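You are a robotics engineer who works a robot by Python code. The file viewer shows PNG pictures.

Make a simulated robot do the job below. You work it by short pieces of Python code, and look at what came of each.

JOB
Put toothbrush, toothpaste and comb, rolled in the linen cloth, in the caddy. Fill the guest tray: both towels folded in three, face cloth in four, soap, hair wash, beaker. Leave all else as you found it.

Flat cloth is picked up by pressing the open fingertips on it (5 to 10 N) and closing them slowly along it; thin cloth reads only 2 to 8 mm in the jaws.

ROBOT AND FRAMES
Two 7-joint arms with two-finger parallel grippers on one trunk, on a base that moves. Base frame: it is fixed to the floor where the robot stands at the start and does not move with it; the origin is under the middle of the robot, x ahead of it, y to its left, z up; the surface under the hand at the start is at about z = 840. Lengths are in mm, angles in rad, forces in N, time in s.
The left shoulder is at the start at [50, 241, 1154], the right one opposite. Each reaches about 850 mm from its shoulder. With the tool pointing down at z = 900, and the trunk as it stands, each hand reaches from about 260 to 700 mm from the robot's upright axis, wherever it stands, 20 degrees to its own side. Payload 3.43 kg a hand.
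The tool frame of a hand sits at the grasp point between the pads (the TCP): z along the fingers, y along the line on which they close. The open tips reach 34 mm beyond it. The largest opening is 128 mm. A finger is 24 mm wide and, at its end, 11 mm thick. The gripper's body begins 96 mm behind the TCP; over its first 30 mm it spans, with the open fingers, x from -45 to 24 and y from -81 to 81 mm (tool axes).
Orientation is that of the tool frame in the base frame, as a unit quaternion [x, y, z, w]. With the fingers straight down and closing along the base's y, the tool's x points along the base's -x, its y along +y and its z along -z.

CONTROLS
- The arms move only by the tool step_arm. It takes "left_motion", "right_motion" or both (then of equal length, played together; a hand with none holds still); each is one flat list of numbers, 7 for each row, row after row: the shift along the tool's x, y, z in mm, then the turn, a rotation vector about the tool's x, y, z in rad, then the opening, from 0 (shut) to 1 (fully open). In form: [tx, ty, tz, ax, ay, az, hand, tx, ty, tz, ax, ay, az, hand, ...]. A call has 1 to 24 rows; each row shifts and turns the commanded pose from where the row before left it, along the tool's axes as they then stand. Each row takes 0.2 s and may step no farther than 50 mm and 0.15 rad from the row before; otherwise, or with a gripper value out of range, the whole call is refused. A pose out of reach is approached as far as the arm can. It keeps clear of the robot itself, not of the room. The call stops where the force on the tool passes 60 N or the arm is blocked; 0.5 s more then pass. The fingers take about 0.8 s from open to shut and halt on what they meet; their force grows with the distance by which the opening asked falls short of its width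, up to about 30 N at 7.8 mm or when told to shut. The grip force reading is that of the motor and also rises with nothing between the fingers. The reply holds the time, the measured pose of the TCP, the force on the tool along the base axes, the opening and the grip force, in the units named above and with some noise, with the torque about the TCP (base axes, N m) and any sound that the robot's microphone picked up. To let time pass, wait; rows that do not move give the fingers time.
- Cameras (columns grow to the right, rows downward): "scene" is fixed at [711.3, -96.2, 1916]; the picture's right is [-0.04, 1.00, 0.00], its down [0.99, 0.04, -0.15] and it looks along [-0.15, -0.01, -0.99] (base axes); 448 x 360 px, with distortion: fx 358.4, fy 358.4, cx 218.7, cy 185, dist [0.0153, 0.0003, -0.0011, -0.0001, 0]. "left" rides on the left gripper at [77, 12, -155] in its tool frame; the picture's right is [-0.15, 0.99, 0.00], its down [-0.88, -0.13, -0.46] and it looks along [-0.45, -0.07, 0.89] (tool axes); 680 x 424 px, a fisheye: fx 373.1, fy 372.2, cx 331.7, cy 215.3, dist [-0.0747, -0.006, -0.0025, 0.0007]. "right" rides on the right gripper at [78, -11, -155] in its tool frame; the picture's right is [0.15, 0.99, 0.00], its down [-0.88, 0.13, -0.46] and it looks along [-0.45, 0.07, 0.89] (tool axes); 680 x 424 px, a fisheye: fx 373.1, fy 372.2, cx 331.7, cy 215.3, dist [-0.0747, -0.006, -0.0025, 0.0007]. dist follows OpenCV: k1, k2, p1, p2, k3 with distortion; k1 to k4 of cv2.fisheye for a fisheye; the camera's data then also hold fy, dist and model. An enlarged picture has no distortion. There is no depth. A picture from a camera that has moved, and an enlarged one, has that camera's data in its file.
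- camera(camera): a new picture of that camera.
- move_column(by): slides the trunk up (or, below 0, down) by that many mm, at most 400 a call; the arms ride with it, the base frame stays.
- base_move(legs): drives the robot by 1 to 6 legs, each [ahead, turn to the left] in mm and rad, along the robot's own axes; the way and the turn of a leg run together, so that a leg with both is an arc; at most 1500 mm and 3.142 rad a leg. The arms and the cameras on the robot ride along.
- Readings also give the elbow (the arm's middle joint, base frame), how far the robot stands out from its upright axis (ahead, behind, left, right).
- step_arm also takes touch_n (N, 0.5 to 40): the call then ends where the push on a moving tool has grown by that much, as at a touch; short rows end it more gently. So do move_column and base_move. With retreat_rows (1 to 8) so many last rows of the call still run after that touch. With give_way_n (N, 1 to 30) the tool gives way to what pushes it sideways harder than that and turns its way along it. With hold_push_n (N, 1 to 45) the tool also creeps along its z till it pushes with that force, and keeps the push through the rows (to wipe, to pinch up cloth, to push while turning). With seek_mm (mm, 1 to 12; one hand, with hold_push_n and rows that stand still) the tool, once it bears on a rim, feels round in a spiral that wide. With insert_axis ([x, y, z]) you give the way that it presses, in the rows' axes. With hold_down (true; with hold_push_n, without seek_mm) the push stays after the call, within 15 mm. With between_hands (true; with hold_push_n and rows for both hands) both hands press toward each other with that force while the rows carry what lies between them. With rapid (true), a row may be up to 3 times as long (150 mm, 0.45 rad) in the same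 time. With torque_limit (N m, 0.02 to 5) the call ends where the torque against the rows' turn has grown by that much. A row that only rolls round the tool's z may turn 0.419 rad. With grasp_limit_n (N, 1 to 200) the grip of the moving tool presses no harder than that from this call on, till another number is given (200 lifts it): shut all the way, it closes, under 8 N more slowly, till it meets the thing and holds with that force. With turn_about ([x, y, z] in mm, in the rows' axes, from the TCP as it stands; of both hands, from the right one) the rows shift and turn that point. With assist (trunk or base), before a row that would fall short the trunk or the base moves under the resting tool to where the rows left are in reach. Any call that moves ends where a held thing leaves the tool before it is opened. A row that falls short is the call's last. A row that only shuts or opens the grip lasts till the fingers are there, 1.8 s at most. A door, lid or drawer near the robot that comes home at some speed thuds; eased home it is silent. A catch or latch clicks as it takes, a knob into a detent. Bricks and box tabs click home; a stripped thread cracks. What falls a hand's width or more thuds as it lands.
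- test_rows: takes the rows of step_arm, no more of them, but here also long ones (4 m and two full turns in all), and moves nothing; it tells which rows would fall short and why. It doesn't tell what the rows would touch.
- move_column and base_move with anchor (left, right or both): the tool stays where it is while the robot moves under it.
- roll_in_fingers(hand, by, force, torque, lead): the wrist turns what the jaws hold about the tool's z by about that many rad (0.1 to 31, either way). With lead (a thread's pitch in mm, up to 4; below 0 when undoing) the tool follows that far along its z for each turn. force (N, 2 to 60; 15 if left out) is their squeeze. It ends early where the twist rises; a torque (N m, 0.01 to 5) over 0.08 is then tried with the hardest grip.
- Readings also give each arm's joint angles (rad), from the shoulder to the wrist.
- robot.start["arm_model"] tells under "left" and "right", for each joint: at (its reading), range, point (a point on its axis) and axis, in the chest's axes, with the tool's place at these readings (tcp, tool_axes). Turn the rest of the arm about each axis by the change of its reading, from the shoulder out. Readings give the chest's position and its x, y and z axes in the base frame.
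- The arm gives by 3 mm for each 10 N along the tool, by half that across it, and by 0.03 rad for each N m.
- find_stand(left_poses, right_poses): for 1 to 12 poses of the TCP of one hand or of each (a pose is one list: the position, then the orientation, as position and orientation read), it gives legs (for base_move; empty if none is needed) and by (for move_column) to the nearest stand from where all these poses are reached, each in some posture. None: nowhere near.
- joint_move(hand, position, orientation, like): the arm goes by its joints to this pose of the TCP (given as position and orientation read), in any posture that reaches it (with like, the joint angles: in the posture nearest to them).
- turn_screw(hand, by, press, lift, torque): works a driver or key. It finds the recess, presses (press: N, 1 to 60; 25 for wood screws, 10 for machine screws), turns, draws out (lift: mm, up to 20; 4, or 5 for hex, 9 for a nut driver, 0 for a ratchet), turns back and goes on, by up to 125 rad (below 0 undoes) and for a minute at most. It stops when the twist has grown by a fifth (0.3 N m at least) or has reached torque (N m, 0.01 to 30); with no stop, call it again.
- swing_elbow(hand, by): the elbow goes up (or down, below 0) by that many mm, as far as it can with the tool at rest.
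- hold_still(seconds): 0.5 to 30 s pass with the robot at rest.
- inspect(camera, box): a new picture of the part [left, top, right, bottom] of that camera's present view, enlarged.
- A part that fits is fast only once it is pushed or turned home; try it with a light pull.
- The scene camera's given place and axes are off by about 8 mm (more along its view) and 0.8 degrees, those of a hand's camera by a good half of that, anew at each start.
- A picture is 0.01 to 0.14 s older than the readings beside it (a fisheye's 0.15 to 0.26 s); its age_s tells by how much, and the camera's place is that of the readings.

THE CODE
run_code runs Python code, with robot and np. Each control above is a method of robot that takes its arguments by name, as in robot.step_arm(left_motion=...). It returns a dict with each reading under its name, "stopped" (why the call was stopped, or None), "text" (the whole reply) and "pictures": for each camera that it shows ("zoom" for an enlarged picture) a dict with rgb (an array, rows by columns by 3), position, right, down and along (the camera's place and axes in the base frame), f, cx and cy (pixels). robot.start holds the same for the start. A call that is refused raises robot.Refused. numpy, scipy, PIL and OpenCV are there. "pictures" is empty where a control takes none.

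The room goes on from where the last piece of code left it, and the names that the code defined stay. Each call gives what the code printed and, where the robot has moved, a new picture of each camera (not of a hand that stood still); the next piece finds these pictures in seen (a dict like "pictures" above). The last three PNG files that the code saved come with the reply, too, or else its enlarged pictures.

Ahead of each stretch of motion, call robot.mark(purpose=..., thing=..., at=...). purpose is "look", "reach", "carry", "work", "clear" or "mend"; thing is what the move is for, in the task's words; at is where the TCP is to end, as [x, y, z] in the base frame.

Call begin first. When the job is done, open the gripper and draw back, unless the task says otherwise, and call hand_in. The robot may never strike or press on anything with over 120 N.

Request:
begin()

```text
The code runs in /workdir/runs/start0.
t: 0.0
left_position: [480.5, 222.7, 1038.4]
left_orientation: [-0.001, 1.0, 0.0, 0.0]
left_wrist_force: [0.4, 0.4, -0.6]
left_ft_torque: [0.01, 0.02, -0.01]
left_gripper_width: 127.9
left_finger_force: 0.0
left_joint angles: [1.801, 0.754, -1.513, 1.63, -1.386, 1.775, -2.241]
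left_elbow: [283.7, 440.0, 1209.6]
right_position: [393.0, -197.5, 1091.0]
right_orientation: [0.0, 1.0, 0.001, 0.0]
right_wrist_force: [0.0, 1.0, -0.1]
right_ft_torque: [-0.02, 0.0, 0.0]
right_gripper_width: 128.0
right_finger_force: 0.0
right_joint angles: [1.744, 0.778, -1.201, 1.902, -1.274, 1.984, -1.932]
right_elbow: [281.0, -446.5, 1200.9]
trunk travel left (down, up): [-325.0, 76.0]
robot x, y, heading: [-2.2, 2.0, -0.002]
stands out: [528.0, 280.0, 503.0, 514.0]
chest position: [0.5, 0.4, 1153.6]
chest axes: [[1.0, 0.0, 0.0], [0.0, 1.0, 0.0], [0.0, 0.0, 1.0]]
at 0 s; pictures: scene, right, left
```

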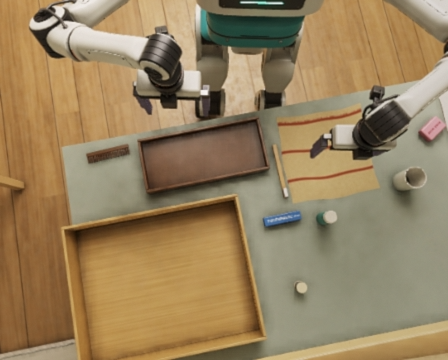

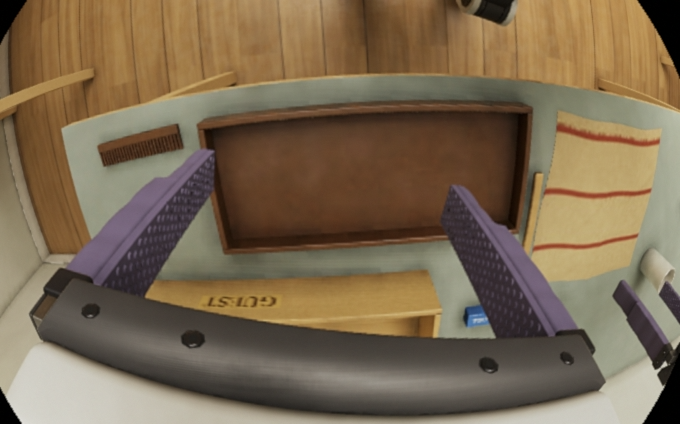

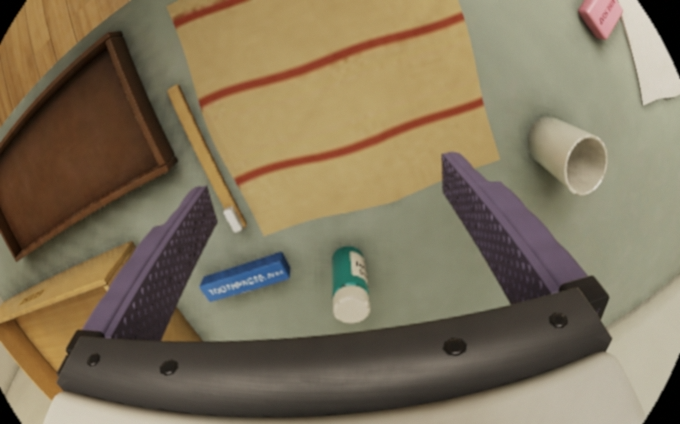

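```python
import cv2, json
from PIL import Image
print(robot.start.keys())
for k,v in robot.start.items():
    if k not in ('pictures','text'): print(k, v)
for c,p in robot.start['pictures'].items():
    print(c,{k:v for k,v in p.items() if k!='rgb'})
def save(rgb,name,s=1):
    im=Image.fromarray(rgb)
    if s!=1: im=im.resize((int(im.width*s),int(im.height*s)),Image.LANCZOS)
    im.save(name)
r=robot.inspect(camera='scene',box=[224,60,448,240])
print(r['text']); print({k:v for k,v in r['pictures']['zoom'].items() if k!='rgb'}, r['pictures']['zoom']['rgb'].shape)
save(r['pictures']['zoom']['rgb'],'a.png')
r=robot.inspect(camera='scene',box=[40,90,290,360]); save(r['pictures']['zoom']['rgb'],'b.png')
r=robot.inspect(camera='scene',box=[224,180,448,360]); save(r['pictures']['zoom']['rgb'],'c.png')
```

```text
dict_keys(['stopped', 'text', 't', 'left_position', 'left_orientation', 'left_wrist_force', 'left_ft_torque', 'left_gripper_width', 'left_finger_force', 'left_joint angles', 'left_elbow', 'right_position', 'right_orientation', 'right_wrist_force', 'right_ft_torque', 'right_gripper_width', 'right_finger_force', 'right_joint angles', 'right_elbow', 'trunk travel left (down, up)', 'robot x, y, heading', 'stands out', 'chest position', 'chest axes', 'pictures', 'arm_model'])
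stopped None
t 0.0
left_position [480.5, 222.7, 1038.4]
left_orientation [-0.001, 1.0, 0.0, 0.0]
left_wrist_force [0.4, 0.4, -0.6]
left_ft_torque [0.01, 0.02, -0.01]
left_gripper_width 127.9
left_finger_force 0.0
left_joint angles [1.801, 0.754, -1.513, 1.63, -1.386, 1.775, -2.241]
left_elbow [283.7, 440.0, 1209.6]
right_position [393.0, -197.5, 1091.0]
right_orientation [0.0, 1.0, 0.001, 0.0]
right_wrist_force [0.0, 1.0, -0.1]
right_ft_torque [-0.02, 0.0, 0.0]
right_gripper_width 128.0
right_finger_force 0.0
right_joint angles [1.744, 0.778, -1.201, 1.902, -1.274, 1.984, -1.932]
right_elbow [281.0, -446.5, 1200.9]
trunk travel left (down, up) [-325.0, 76.0]
robot x, y, heading [-2.2, 2.0, -0.002]
stands out [528.0, 280.0, 503.0, 514.0]
chest position [0.5, 0.4, 1153.6]
chest axes [[1.0, 0.0, 0.0], [0.0, 1.0, 0.0], [0.0, 0.0, 1.0]]
arm_model {'left': {'at': [1.80153, 0.75451, -1.51268, 1.62996, -1.38649, 1.77448, -2.24118], 'range': [[-1.15192, 2.96706], [-0.40143, 2.56563], [-2.56563, 2.56563], [0.03491, 2.51327], [-2.86234, 2.86234], [-2.00713, 2.00713], [-3.00197, 3.00197]], 'point': [[50.0, 176.8, 0.0], [50.0, 241.2, 0.0], [116.0, 304.8, 15.5], [282.9, 438.9, 55.9], [356.4, 378.1, 78.9], [480.6, 221.7, 120.3], [480.6, 221.7, 65.3]], 'axis': [[0.0, -1.0, 0.0], [-0.2287, 0.0, 0.9735], [-0.7093, -0.6849, -0.1666], [0.267, -0.0423, -0.9628], [-0.6092, 0.7667, -0.2026], [0.783, 0.622, -0.0005], [0.0002, 0.0006, 1.0]], 'slides': [False, False, False, False, False, False, False], 'tcp': [480.6, 221.6, -115.7], 'tool_axes': [[-1.0, -0.001, 0.0002], [-0.001, 1.0, -0.0006], [-0.0002, -0.0006, -1.0]]}, 'right': {'at': [1.74306, 0.77842, -1.20131, 1.90206, -1.27426, 1.98409, -1.93121], 'range': [[-1.15192, 2.96706], [-0.40143, 2.56563], [-2.56563, 2.56563], [0.03491, 2.51327], [-2.86234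, 2.86234], [-2.00713, 2.00713], [-3.00197, 3.00197]], 'point': [[50.0, -176.7, 0.0], [50.0, -241.1, 0.0], [115.2, -306.4, 11.4], [279.1, -445.5, 47.2], [327.2, -372.3, 91.2], [393.2, -197.6, 173.4], [393.2, -197.6, 118.4]], 'axis': [[0.0, -1.0, 0.0], [0.1714, 0.0, -0.9852], [0.7015, -0.7021, 0.1221], [-0.4097, -0.2572, 0.8752], [0.3233, 0.8562, 0.403], [-0.9355, 0.3534, -0.0003], [0.0008, 0.0013, -1.0]], 'slides': [False, False, False, False, False, False, False], 'tcp': [393.4, -197.3, -62.6], 'tool_axes': [[-1.0, 0.0008, -0.0008], [0.0008, 1.0, 0.0013], [0.0008, 0.0013, -1.0]]}}
scene {'position': array([ 711.3,  -96.2, 1916. ]), 'right': array([-0.039 ,  0.9992,  0.    ]), 'down': array([ 0.9878,  0.0386, -0.1511]), 'along': array([-0.151 , -0.0059, -0.9885]), 'f': 358.4, 'cx': 218.7, 'cy': 185.0, 'fy': 358.4, 'dist': array([ 0.0153,  0.0003, -0.0011, -0.0001,  0.    ]), 'model': 'radial', 'age_s': 0.077}
right {'position': array([ 316.5, -210.5, 1247.2]), 'right': array([-0.1444,  0.9895,  0.0024]), 'down': array([0.8803, 0.1274, 0.457 ]), 'along': array([ 0.4519,  0.0682, -0.8895]), 'f': 373.1, 'cx': 331.7, 'cy': 215.3, 'fy': 372.2, 'dist': array([-0.0747, -0.006 , -0.0025,  0.0007]), 'model': 'fisheye', 'age_s': 0.185}
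left {'position': array([ 403.3,  233.4, 1194.9]), 'right': array([1.455e-01, 9.894e-01, 4.000e-04]), 'down': array([ 0.8804, -0.1296,  0.4563]), 'along': array([ 0.4515, -0.066 , -0.8899]), 'f': 373.1, 'cx': 331.7, 'cy': 215.3, 'fy': 372.2, 'dist': array([-0.0747, -0.006 , -0.0025,  0.0007]), 'model': 'fisheye', 'age_s': 0.257}
2.00 times; it has an f, cx and cy of its own
{'position': array([ 711.3,  -96.2, 1916. ]), 'right': array([-0.039 ,  0.9992,  0.    ]), 'down': array([ 0.9878,  0.0386, -0.1511]), 'along': array([-0.151 , -0.0059, -0.9885]), 'f': 715.3, 'cx': -8.8, 'cy': 248.5, 'age_s': 0.077} (358, 448, 3)
at 0 s; pictures: a.png, b.png, c.png
```

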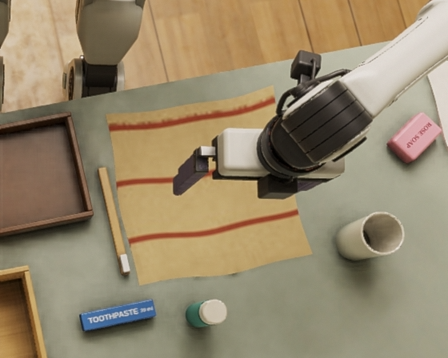

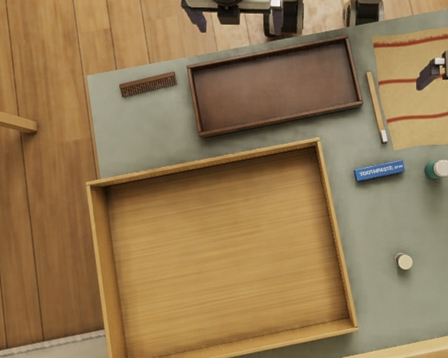

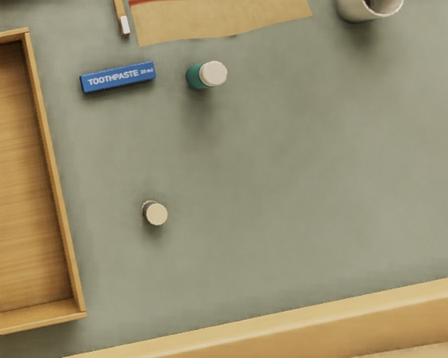

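```python
r=robot.inspect(camera='left',box=[480,0,680,200]); save(r['pictures']['zoom']['rgb'],'a.png')
r=robot.inspect(camera='left',box=[290,220,410,340]); save(r['pictures']['zoom']['rgb'],'b.png')
r=robot.inspect(camera='right',box=[500,40,680,340]); save(r['pictures']['zoom']['rgb'],'c.png')
```

```text
at 0 s; pictures: a.png, b.png, c.png
```

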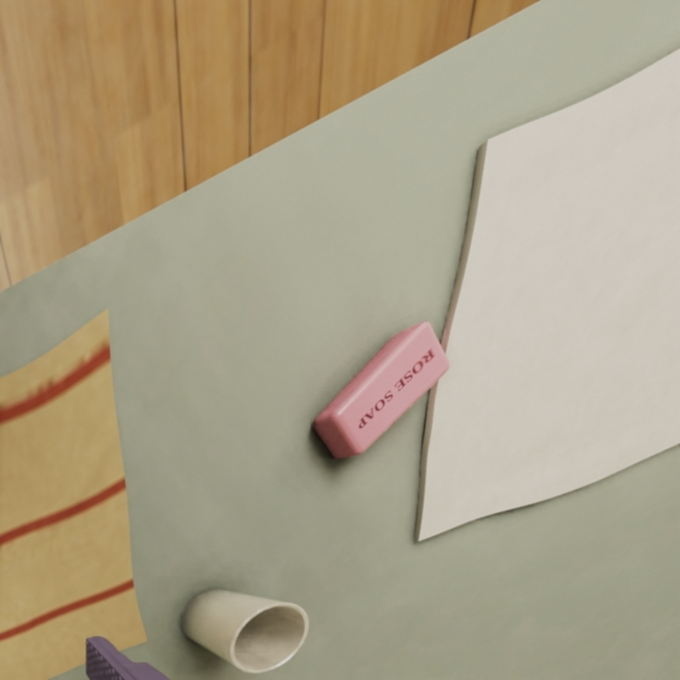

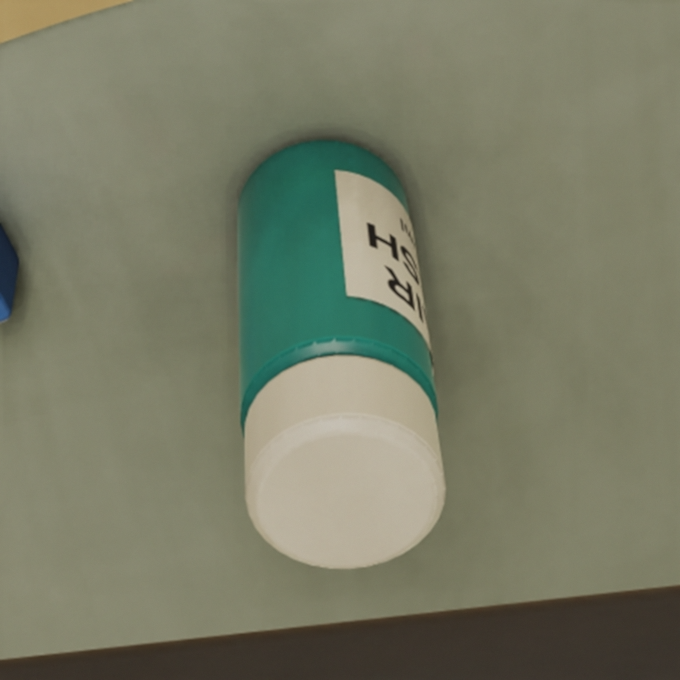

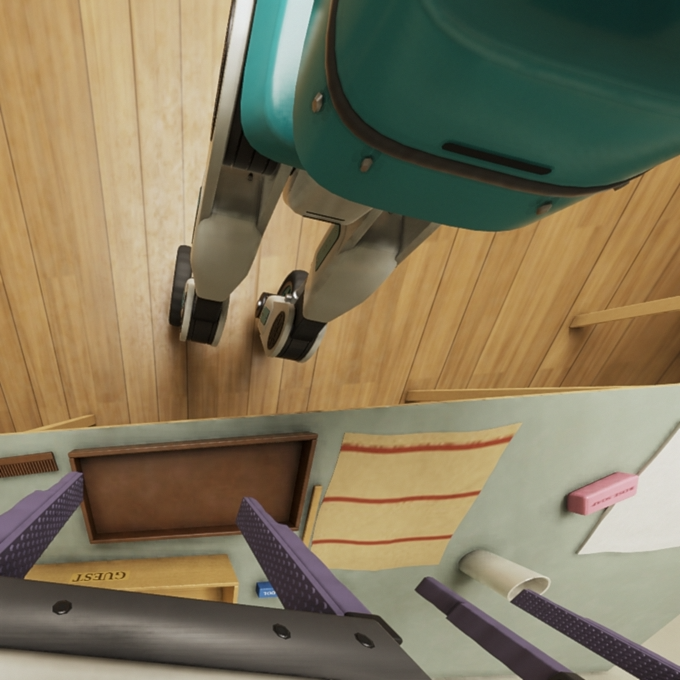

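```python
def info(p): return {k:(np.round(v,4).tolist() if isinstance(v,np.ndarray) else v) for k,v in p.items() if k!='rgb'}
r=robot.inspect(camera='left',box=[600,0,680,300]); save(r['pictures']['zoom']['rgb'],'a.png'); print(r['text'],info(r['pictures']['zoom'])); zA=r['pictures']['zoom']
r=robot.inspect(camera='left',box=[640,20,680,200]); save(r['pictures']['zoom']['rgb'],'b.png');print(r['text'],info(r['pictures']['zoom'])); zB=r['pictures']['zoom']
r=robot.inspect(camera='right',box=[650,120,680,300]); save(r['pictures']['zoom']['rgb'],'c.png');print(r['text'],info(r['pictures']['zoom'])); zC=r['pictures']['zoom']
```

```text
0.71 times; it has an f, cx and cy of its own {'position': [403.3, 233.4, 1194.9], 'right': [0.1455, 0.9894, 0.0004], 'down': [0.8804, -0.1296, 0.4563], 'along': [0.4515, -0.066, -0.8899], 'f': 264.8, 'cx': 111.9, 'cy': 567.8, 'age_s': 0.257}
0.87 times; it has an f, cx and cy of its own {'position': [403.3, 233.4, 1194.9], 'right': [0.1455, 0.9894, 0.0004], 'down': [0.8804, -0.1296, 0.4563], 'along': [0.4515, -0.066, -0.8899], 'f': 326.3, 'cx': -19.8, 'cy': 699.5, 'age_s': 0.257}
2.01 times; it has an f, cx and cy of its own {'position': [316.5, -210.5, 1247.2], 'right': [-0.1444, 0.9895, 0.0024], 'down': [0.8803, 0.1274, 0.457], 'along': [0.4519, 0.0682, -0.8895], 'f': 749.4, 'cx': -809.1, 'cy': 362.8, 'age_s': 0.185}
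at 0 s; pictures: a.png, b.png, c.png
```

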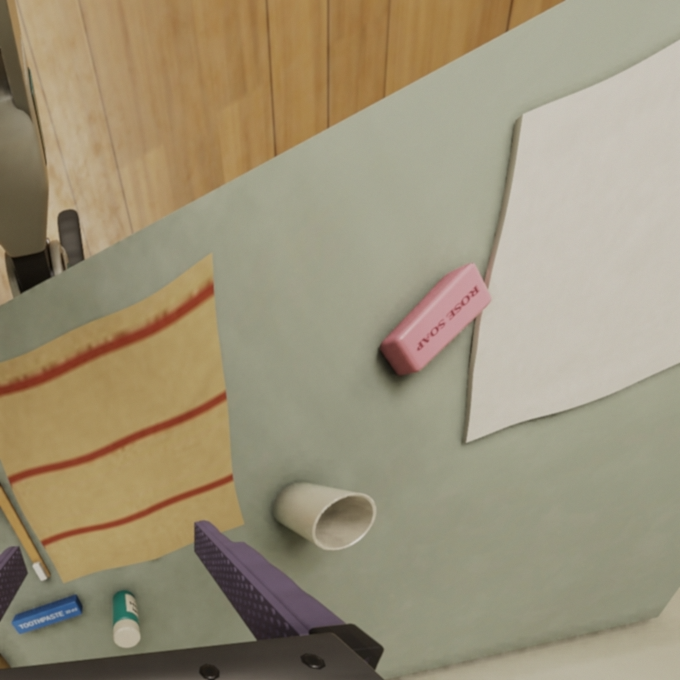

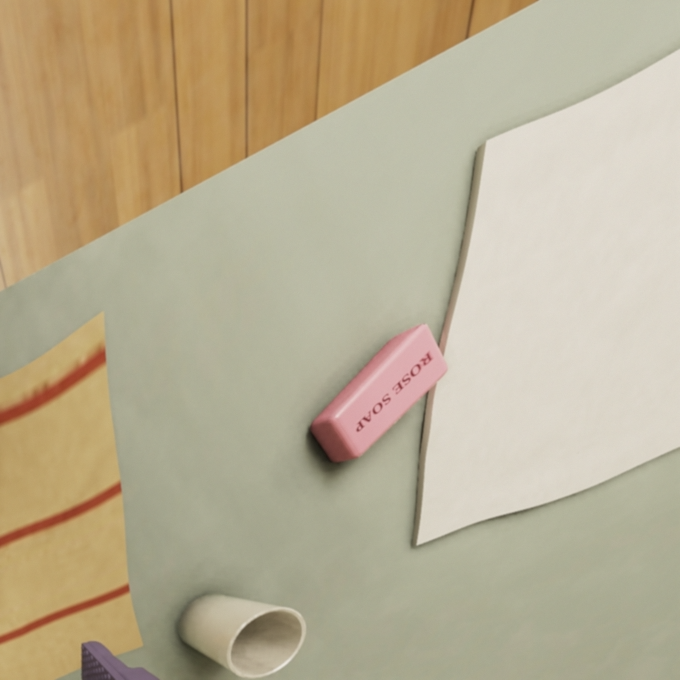

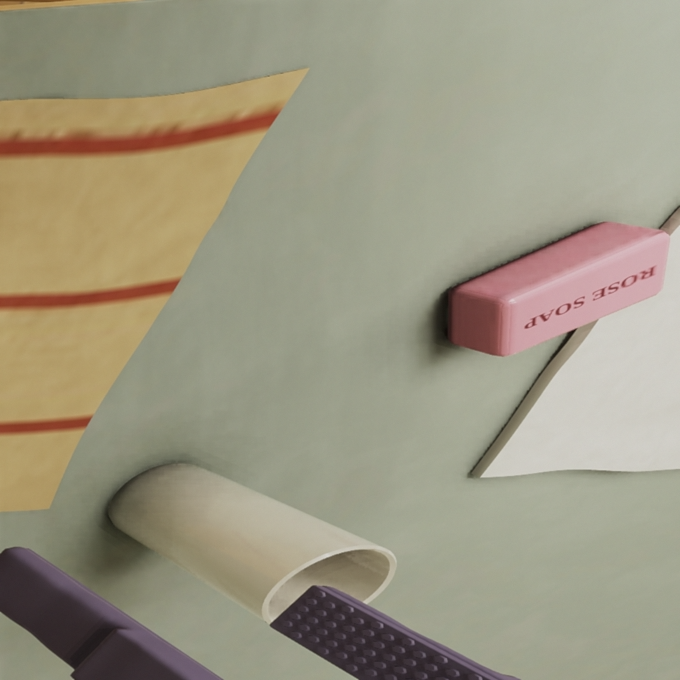

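```python
from scipy.spatial.transform import Rotation as Rot, Slerp
def camR(p): return np.array([p['right'],p['down'],p['along']],float)
def ray(p,uv):
    uv=np.array(uv,float).reshape(-1,1,2)
    K=np.array([[p['f'],0,p['cx']],[0,p.get('fy',p['f']),p['cy']],[0,0,1]],float)
    m=p.get('model')
    if m=='fisheye': n=cv2.fisheye.undistortPoints(uv,K,np.array(p['dist'],float))
    elif m=='radial': n=cv2.undistortPoints(uv,K,np.array(p['dist'],float))
    else: n=(uv-[p['cx'],p['cy']])/p['f']
    n=n.reshape(-1,2); d=np.c_[n,np.ones(len(n))]@camR(p)
    return d/np.linalg.norm(d,axis=1)[:,None]
def onz(p,uv,z=840):
    d=ray(p,uv); o=np.array(p['position'],float)
    z=np.broadcast_to(np.array(z,float),(len(d),))
    return o+d*((z-o[2])/d[:,2])[:,None]
def proj(p,P):
    P=np.array(P,float).reshape(-1,3); c=(P-np.array(p['position']))@camR(p).T
    m=p.get('model'); fx=p['f']; fy=p.get('fy',fx)
    if m=='fisheye':
        r=np.hypot(c[:,0],c[:,1]); th=np.arctan2(r,c[:,2]); k=p['dist']
        td=th*(1+k[0]*th**2+k[1]*th**4+k[2]*th**6+k[3]*th**8); s=td/np.maximum(r,1e-9)
        x=c[:,0]*s; y=c[:,1]*s
        bad=th>1.35
    else:
        x=c[:,0]/c[:,2]; y=c[:,1]/c[:,2]; bad=c[:,2]<=0
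        if m=='radial':
            k=p['dist']; r2=x*x+y*y; g=1+k[0]*r2+k[1]*r2*r2+k[4]*r2**3
            x,y=x*g+2*k[2]*x*y+k[3]*(r2+2*x*x), y*g+k[2]*(r2+2*y*y)+2*k[3]*x*y
    o=np.c_[fx*x+p['cx'],fy*y+p['cy']]; o[bad]=-1e4
    return o
def tri(obs):
    A=np.zeros((3,3)); b=np.zeros(3); L=[]
    for p,uv in obs:
        d=ray(p,uv)[0]; o=np.array(p['position'],float); M=np.eye(3)-np.outer(d,d); A+=M; b+=M@o; L.append((M,o))
    X=np.linalg.solve(A,b); return X,[round(float(np.linalg.norm(M@(X-o))),1) for M,o in L]
np.set_printoptions(precision=1,suppress=True,linewidth=160)
S0=robot.start['pictures']['scene']; L0=robot.start['pictures']['left']; R0=robot.start['pictures']['right']
print('edge scene',onz(S0,[[62,147],[250,113],[420,81]]))
print('cloth scene',onz(S0,[[277.5,117],[360.5,103.5],[379.5,187.5],[293.5,202.5]]))
print('cloth left',onz(L0,[[263,235],[499,160]]))
print('cloth right',onz(R0,[[557,112],[661,129]]))
print('cloth zA',onz(zA,[[213,254],[243,525],[63,582]]))
print('towel zA',onz(zA,[[522,115],[466,442],[679,41],[679,364]],844))
print('edge zA',onz(zA,[[0,305],[565,0],[660,616],[380,679]]))
print('comb',onz(S0,[[87,153],[128,145],[130,155],[89,163]]),onz(R0,[[98,144],[179,124],[183,149],[104,166]]))
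```

```text
edge scene [[ 447.8 -588.9  840. ]
 [ 315.4  -13.6  840. ]
 [ 190.8  519.3  840. ]]
cloth scene [[325.1  72.5 840. ]
 [271.6 331.5 840. ]
 [535.8 383.7 840. ]
 [591.5 124.7 840. ]]
cloth left [[596.7 127.6 840. ]
 [542.8 397.2 840. ]]
cloth right [[332.1  88.2 840. ]
 [276.1 358.6 840. ]]
cloth zA [[270.3 348.8 840. ]
 [543.7 397.2 840. ]
 [596.8 128.6 840. ]]
towel zA [[229.1 588.2 844. ]
 [475.6 651.7 844. ]
 [210.3 684.7 844. ]
 [427.5 842.5 844. ]]
edge zA [[ 275.5  139.5  840. ]
 [ 177.7  595.4  840. ]
 [ 805.3 1095.7  840. ]
 [ 895.8  681.6  840. ]]
comb [[ 463.5 -510.7  840. ]
 [ 433.2 -387.1  840. ]
 [ 464.5 -378.6  840. ]
 [ 494.5 -501.7  840. ]] [[ 461.4 -506.4  840. ]
 [ 428.2 -376.9  840. ]
 [ 459.6 -370.7  840. ]
 [ 492.8 -497.7  840. ]]
at 0 s; pictures: none, as the robot has not moved
```

```python
r=robot.inspect(camera='left',box=[520,150,680,424]); save(r['pictures']['zoom']['rgb'],'a.png'); print(r['text'],info(r['pictures']['zoom'])); zD=r['pictures']['zoom']
r=robot.inspect(camera='right',box=[0,20,200,340]); save(r['pictures']['zoom']['rgb'],'b.png');print(r['text'],info(r['pictures']['zoom'])); zE=r['pictures']['zoom']
r=robot.inspect(camera='right',box=[560,0,680,424]); save(r['pictures']['zoom']['rgb'],'c.png');print(r['text'],info(r['pictures']['zoom'])); zF=r['pictures']['zoom']
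```

```text
0.74 times; it has an f, cx and cy of its own {'position': [403.3, 233.4, 1194.9], 'right': [0.1455, 0.9894, 0.0004], 'down': [0.8804, -0.1296, 0.4563], 'along': [0.4515, -0.066, -0.8899], 'f': 276.1, 'cx': 87.7, 'cy': 87.7, 'age_s': 0.257}
0.66 times; it has an f, cx and cy of its own {'position': [316.5, -210.5, 1247.2], 'right': [-0.1444, 0.9895, 0.0024], 'down': [0.8803, 0.1274, 0.457], 'along': [0.4519, 0.0682, -0.8895], 'f': 247.1, 'cx': 529.6, 'cy': 529.6, 'age_s': 0.185}
0.42 times; it has an f, cx and cy of its own {'position': [316.5, -210.5, 1247.2], 'right': [-0.1444, 0.9895, 0.0024], 'down': [0.8803, 0.1274, 0.457], 'along': [0.4519, 0.0682, -0.8895], 'f': 158.5, 'cx': 339.9, 'cy': 339.9, 'age_s': 0.185}
at 0 s; pictures: a.png, b.png, c.png
```

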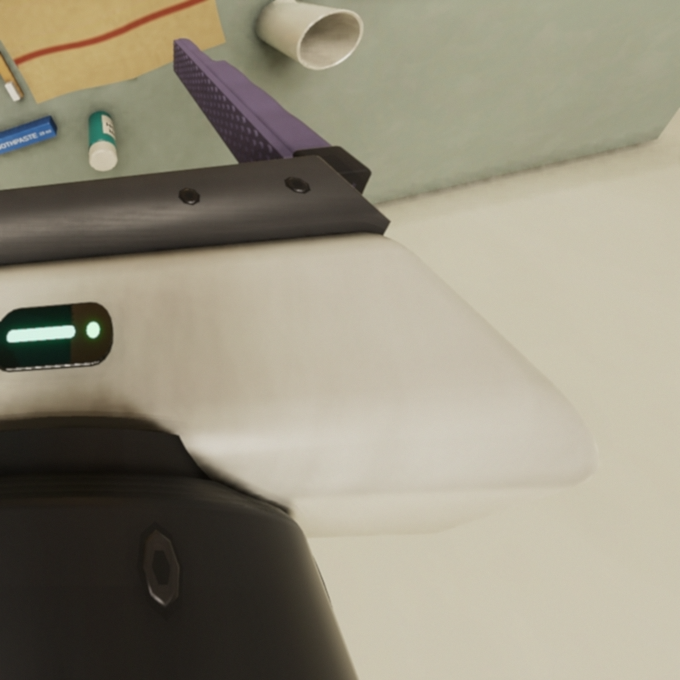

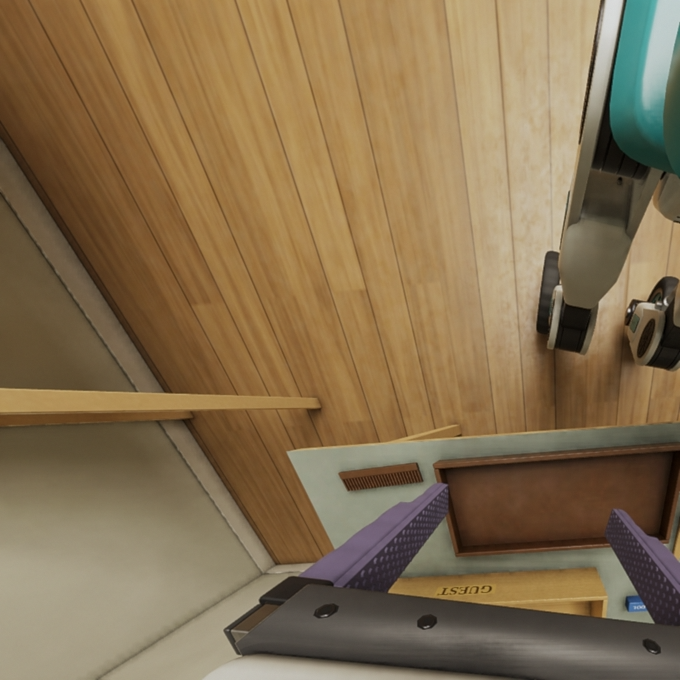

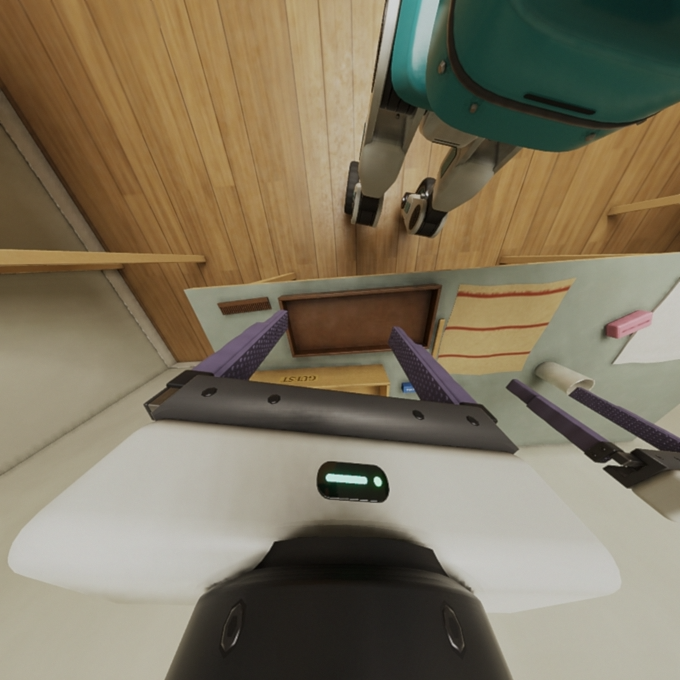

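```python
r=robot.inspect(camera='left',box=[0,0,680,424]); save(r['pictures']['zoom']['rgb'],'a.png'); print(r['text'],info(r['pictures']['zoom'])); zG=r['pictures']['zoom']
r=robot.inspect(camera='scene',box=[0,0,448,360]); save(r['pictures']['zoom']['rgb'],'b.png',2);print(r['text'],info(r['pictures']['zoom'])); zH=r['pictures']['zoom']
r=robot.inspect(camera='left',box=[660,0,680,30]); save(r['pictures']['zoom']['rgb'],'c.png');print(r['text'],info(r['pictures']['zoom'])); zI=r['pictures']['zoom']
```

```text
0.42 times; it has an f, cx and cy of its own {'position': [403.3, 233.4, 1194.9], 'right': [0.1455, 0.9894, 0.0004], 'down': [0.8804, -0.1296, 0.4563], 'along': [0.4515, -0.066, -0.8899], 'f': 158.5, 'cx': 339.9, 'cy': 339.9, 'age_s': 0.257}
1.00 times; it has an f, cx and cy of its own {'position': [711.3, -96.2, 1916.0], 'right': [-0.039, 0.9992, 0.0], 'down': [0.9878, 0.0386, -0.1511], 'along': [-0.151, -0.0059, -0.9885], 'f': 358.2, 'cx': 218.6, 'cy': 183.7, 'age_s': 0.077}
Traceback (most recent call last):
  File "code6", line 3, in <module>
    r=robot.inspect(camera='left',box=[660,0,680,30]); save(r['pictures']['zoom']['rgb'],'c.png');print(r['text'],info(r['pictures']['zoom'])); zI=r['pictures']['zoom']
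Refused: the op, or a key or number that it needs
at 0 s; pictures: a.png, b.png
```

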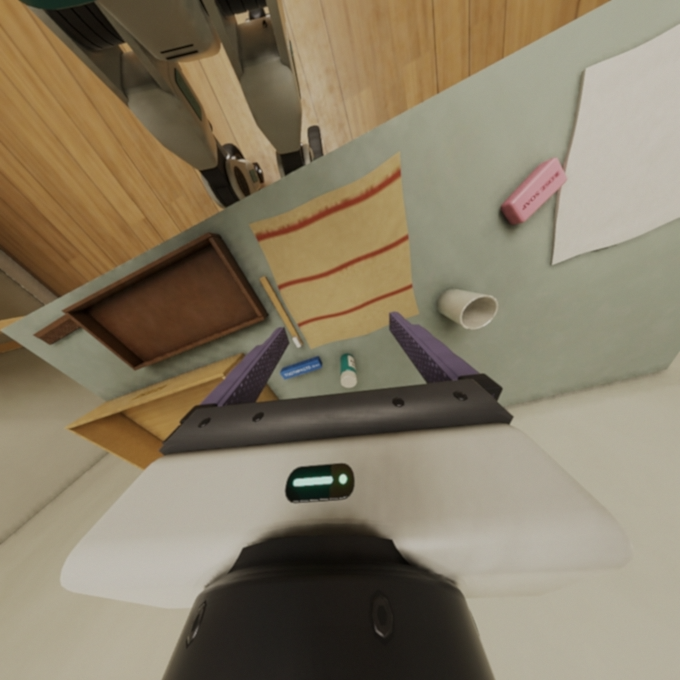

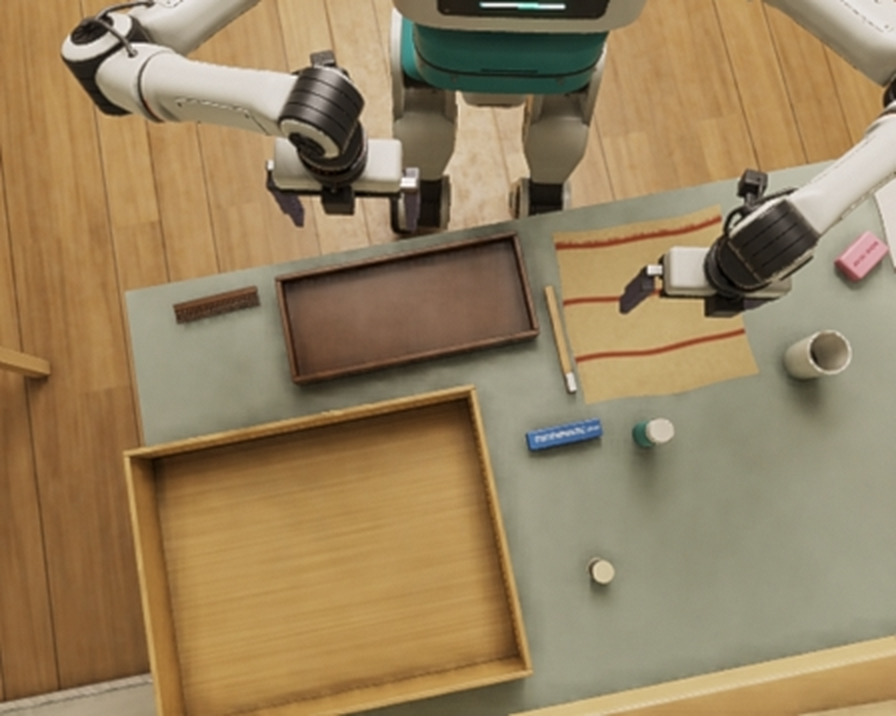

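```python
def zoom(cam,box,name=None,s=1):
    r=robot.inspect(camera=cam,box=[int(b) for b in box]); p=r['pictures']['zoom']
    if name: save(p['rgb'],name,s)
    return p
z1=zoom('left',[140,70,320,310],'a.png')
z2=zoom('right',[85,105,205,185],'b.png')
z3=zoom('scene',[250,135,345,235],'c.png',1.5)
print(info(z1),info(z2),info(z3),z3['rgb'].shape)
```

```text
{'position': [403.3, 233.4, 1194.9], 'right': [0.1455, 0.9894, 0.0004], 'down': [0.8804, -0.1296, 0.4563], 'along': [0.4515, -0.066, -0.8899], 'f': 878.3, 'cx': 629.8, 'cy': 419.3, 'age_s': 0.257} {'position': [316.5, -210.5, 1247.2], 'right': [-0.1444, 0.9895, 0.0024], 'down': [0.8803, 0.1274, 0.457], 'along': [0.4519, 0.0682, -0.8895], 'f': 1339.8, 'cx': 1159.3, 'cy': 657.1, 'age_s': 0.185} {'position': [711.3, -96.2, 1916.0], 'right': [-0.039, 0.9992, 0.0], 'down': [0.9878, 0.0386, -0.1511], 'along': [-0.151, -0.0059, -0.9885], 'f': 1284.6, 'cx': -58.2, 'cy': 178.9, 'age_s': 0.077} (358, 448, 3)
at 0 s; pictures: a.png, b.png, c.png
```

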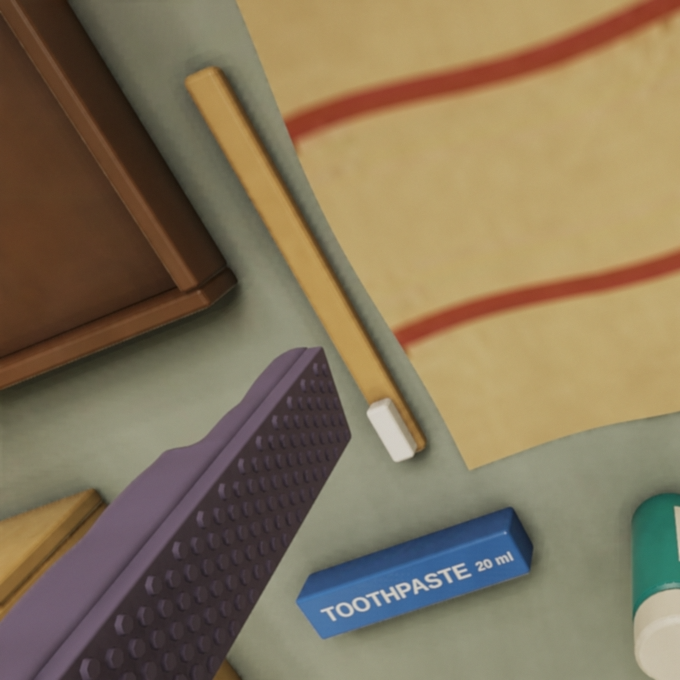

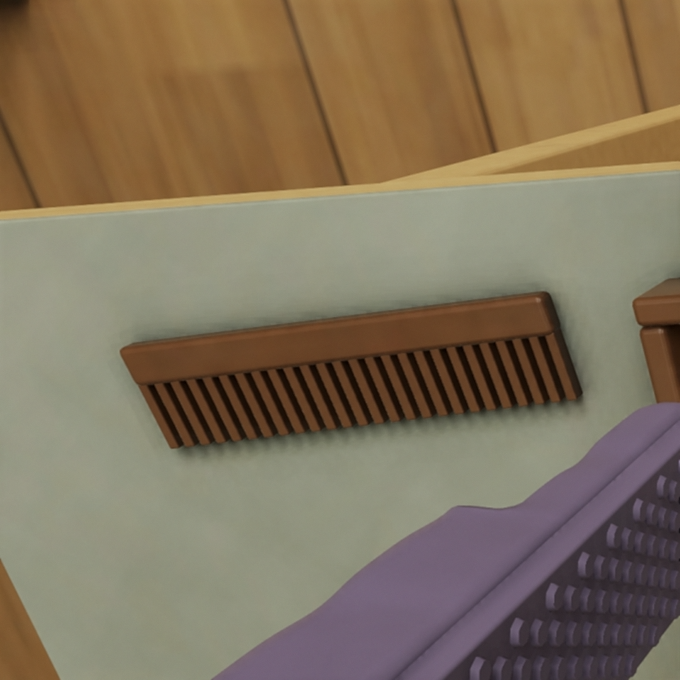

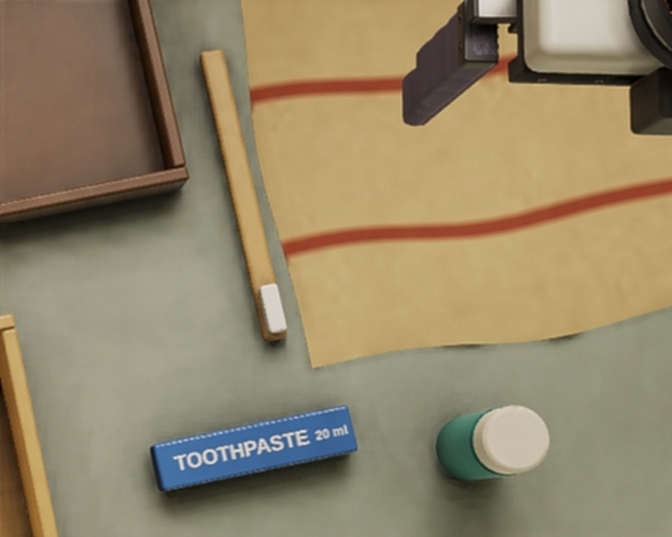

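```python
def toolT(r,h): return np.array(r[h+'_position'],float), Rot.from_quat(r[h+'_orientation']).as_matrix()
zz={}
ims=[]
for h,boxes in (('left',[[170,165,240,235],[420,135,490,205]]),('right',[[170,130,240,200],[420,165,490,235]])):
    P,R=toolT(robot.start,h); row=[]
    for i,b in enumerate(boxes):
        p=zoom(h,b); zz[h,i]=p
        im=p['rgb'].copy()
        pts=[P+R@np.array([x,y,z]) for x in(-12,12) for y in(-64,64,-75,75) for z in (34,)]
        for q in proj(p,pts): 
            if abs(q).max()<2000: cv2.circle(im,tuple(int(a) for a in q),3,(255,255,0),-1)
        row.append(im)
    ims.append(np.hstack(row))
save(ims[0],'a.png'); save(ims[1],'b.png')
print('paste top', onz(z1,[[297,600],[513,536],[529,572],[322,638]],862), 'base',onz(z1,[[309,575],[512,507],[534,548]],840))
print('paste scene', onz(z3,np.array([[152,446],[349,405],[358,449],[161,491]])/1.5,862))
print('brush', onz(z1,[[187,78],[215,68],[424,445]],846), onz(z3,np.array([[201,53],[222,50],[286,338],[266,342]])/1.5,846))
print('comb', onz(z2,[[121,350],[549,293],[581,399],[173,448]],846))
```

```text
paste top [[644.8  37.9 862. ]
 [623.7 147.2 862. ]
 [644.7 150.4 862. ]
 [669.   42.6 862. ]] base [[646.5  35.9 840. ]
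 [621.8 144.4 840. ]
 [646.8 150.2 840. ]]
paste scene [[643.2  31.8 862. ]
 [616.6 139.1 862. ]
 [640.4 144.1 862. ]
 [667.4  37.2 862. ]]
brush [[415.1  65.2 846. ]
 [413.3  76.8 846. ]
 [579.7 113.4 846. ]] [[417.   57.2 846. ]
 [414.8  69.2 846. ]
 [579.1 107.3 846. ]
 [581.7  96.2 846. ]]
comb [[ 462.3 -503.6  846. ]
 [ 426.6 -375.4  846. ]
 [ 457.8 -367.7  846. ]
 [ 491.9 -494.   846. ]]
at 0 s; pictures: a.png, b.png
```

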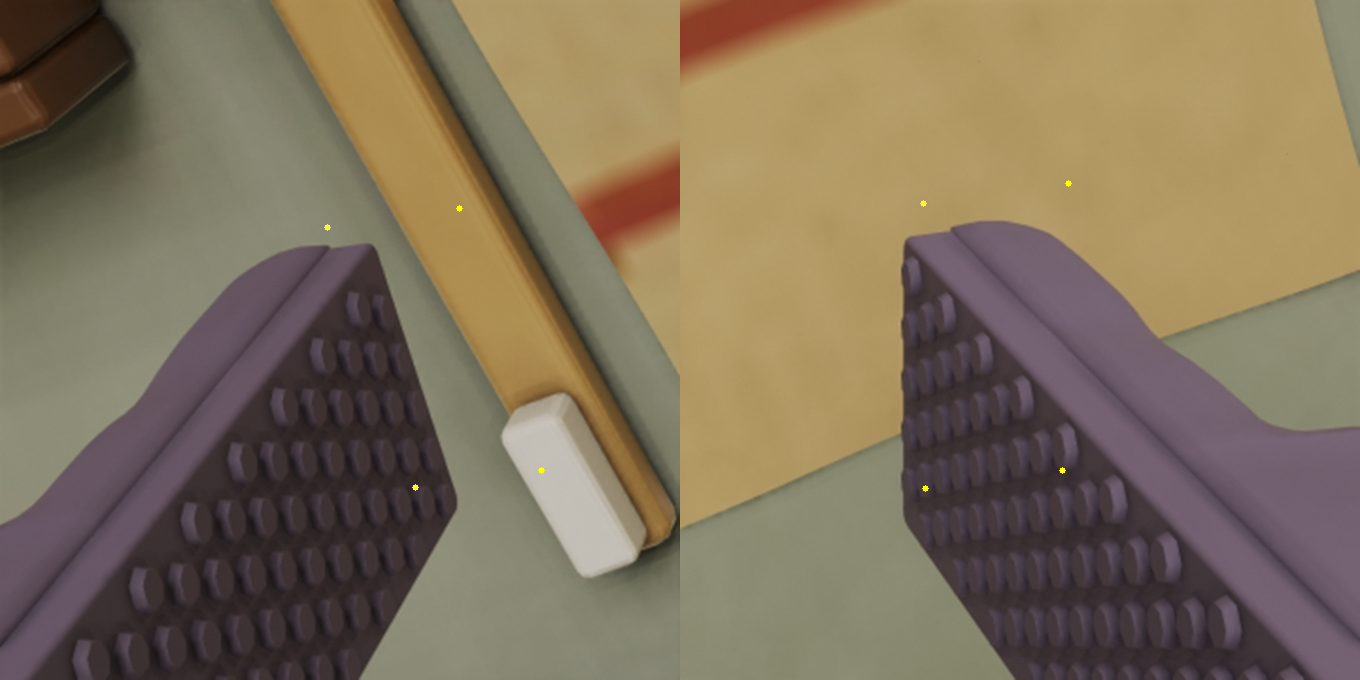

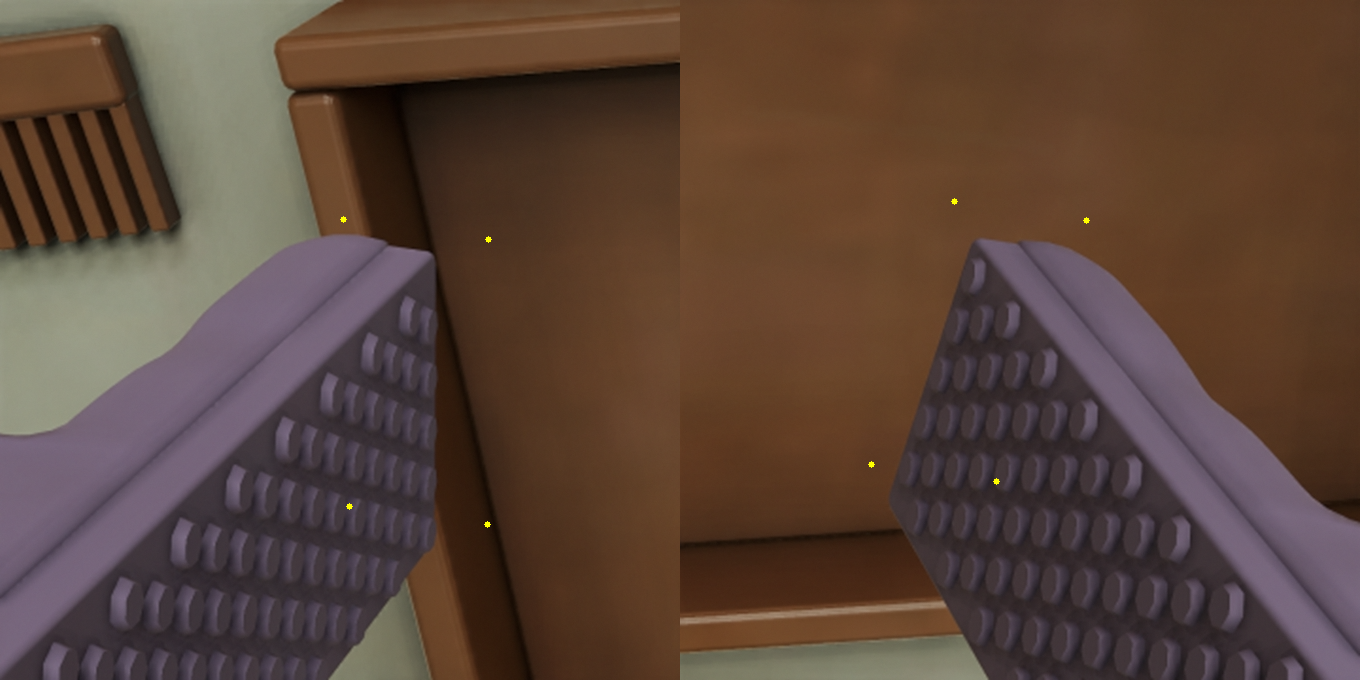

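```python
z4=zoom('scene',[130,105,280,205],'a.png',2)
z5=zoom('right',[180,90,380,270],'b.png')
z6=zoom('right',[480,90,670,340],'c.png')
print(z4['rgb'].shape)
```

```text
(358, 448, 3)
at 0 s; pictures: a.png, b.png, c.png
```

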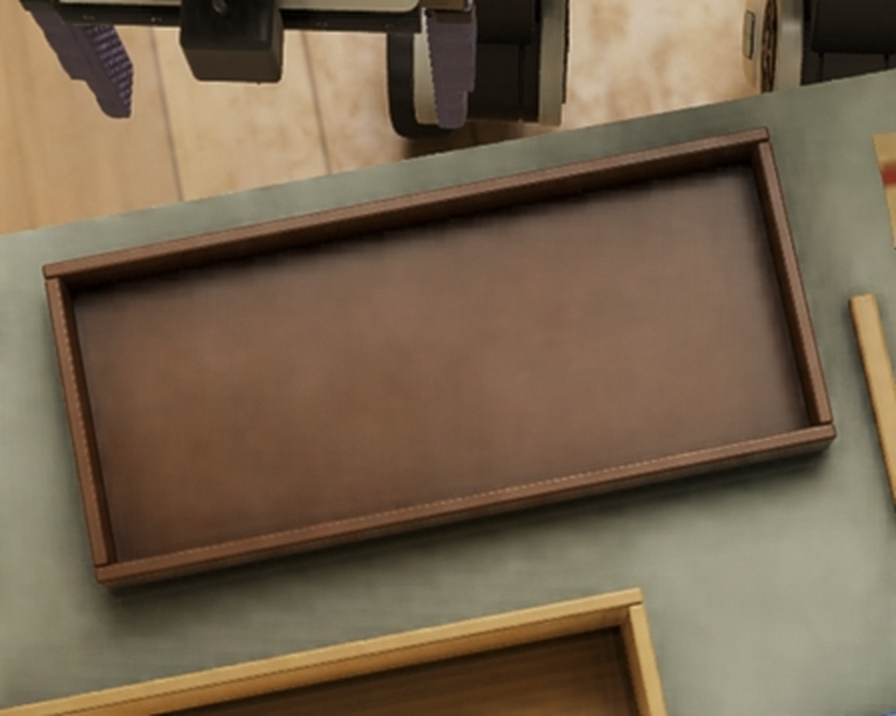

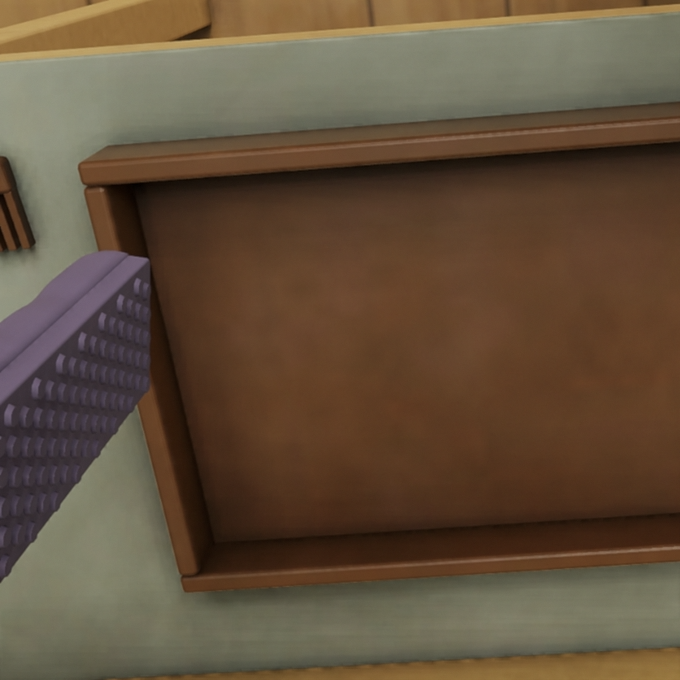

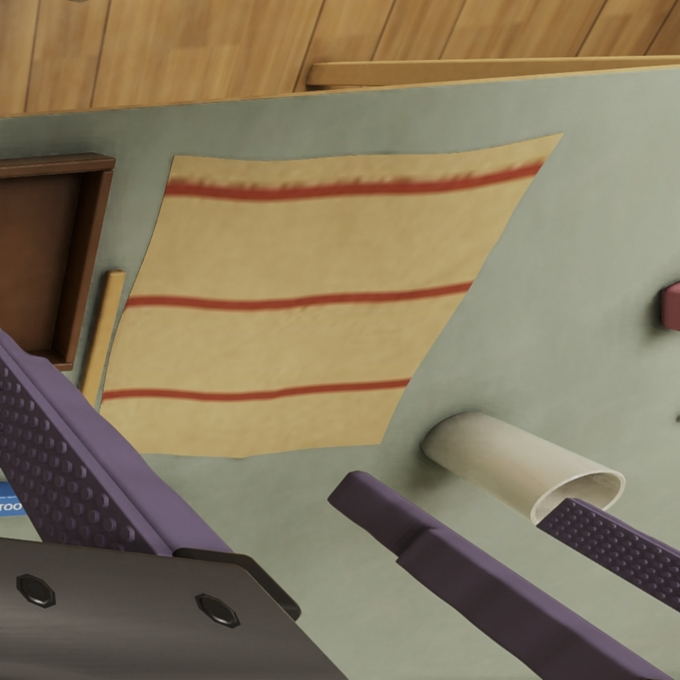

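```python
z7=zoom('left',[0,20,190,330],'a.png')
z8=zoom('scene',[55,125,165,245],'b.png',2)
z9=zoom('scene',[270,95,448,215],'c.png',2)
```

```text
at 0 s; pictures: a.png, b.png, c.png
```

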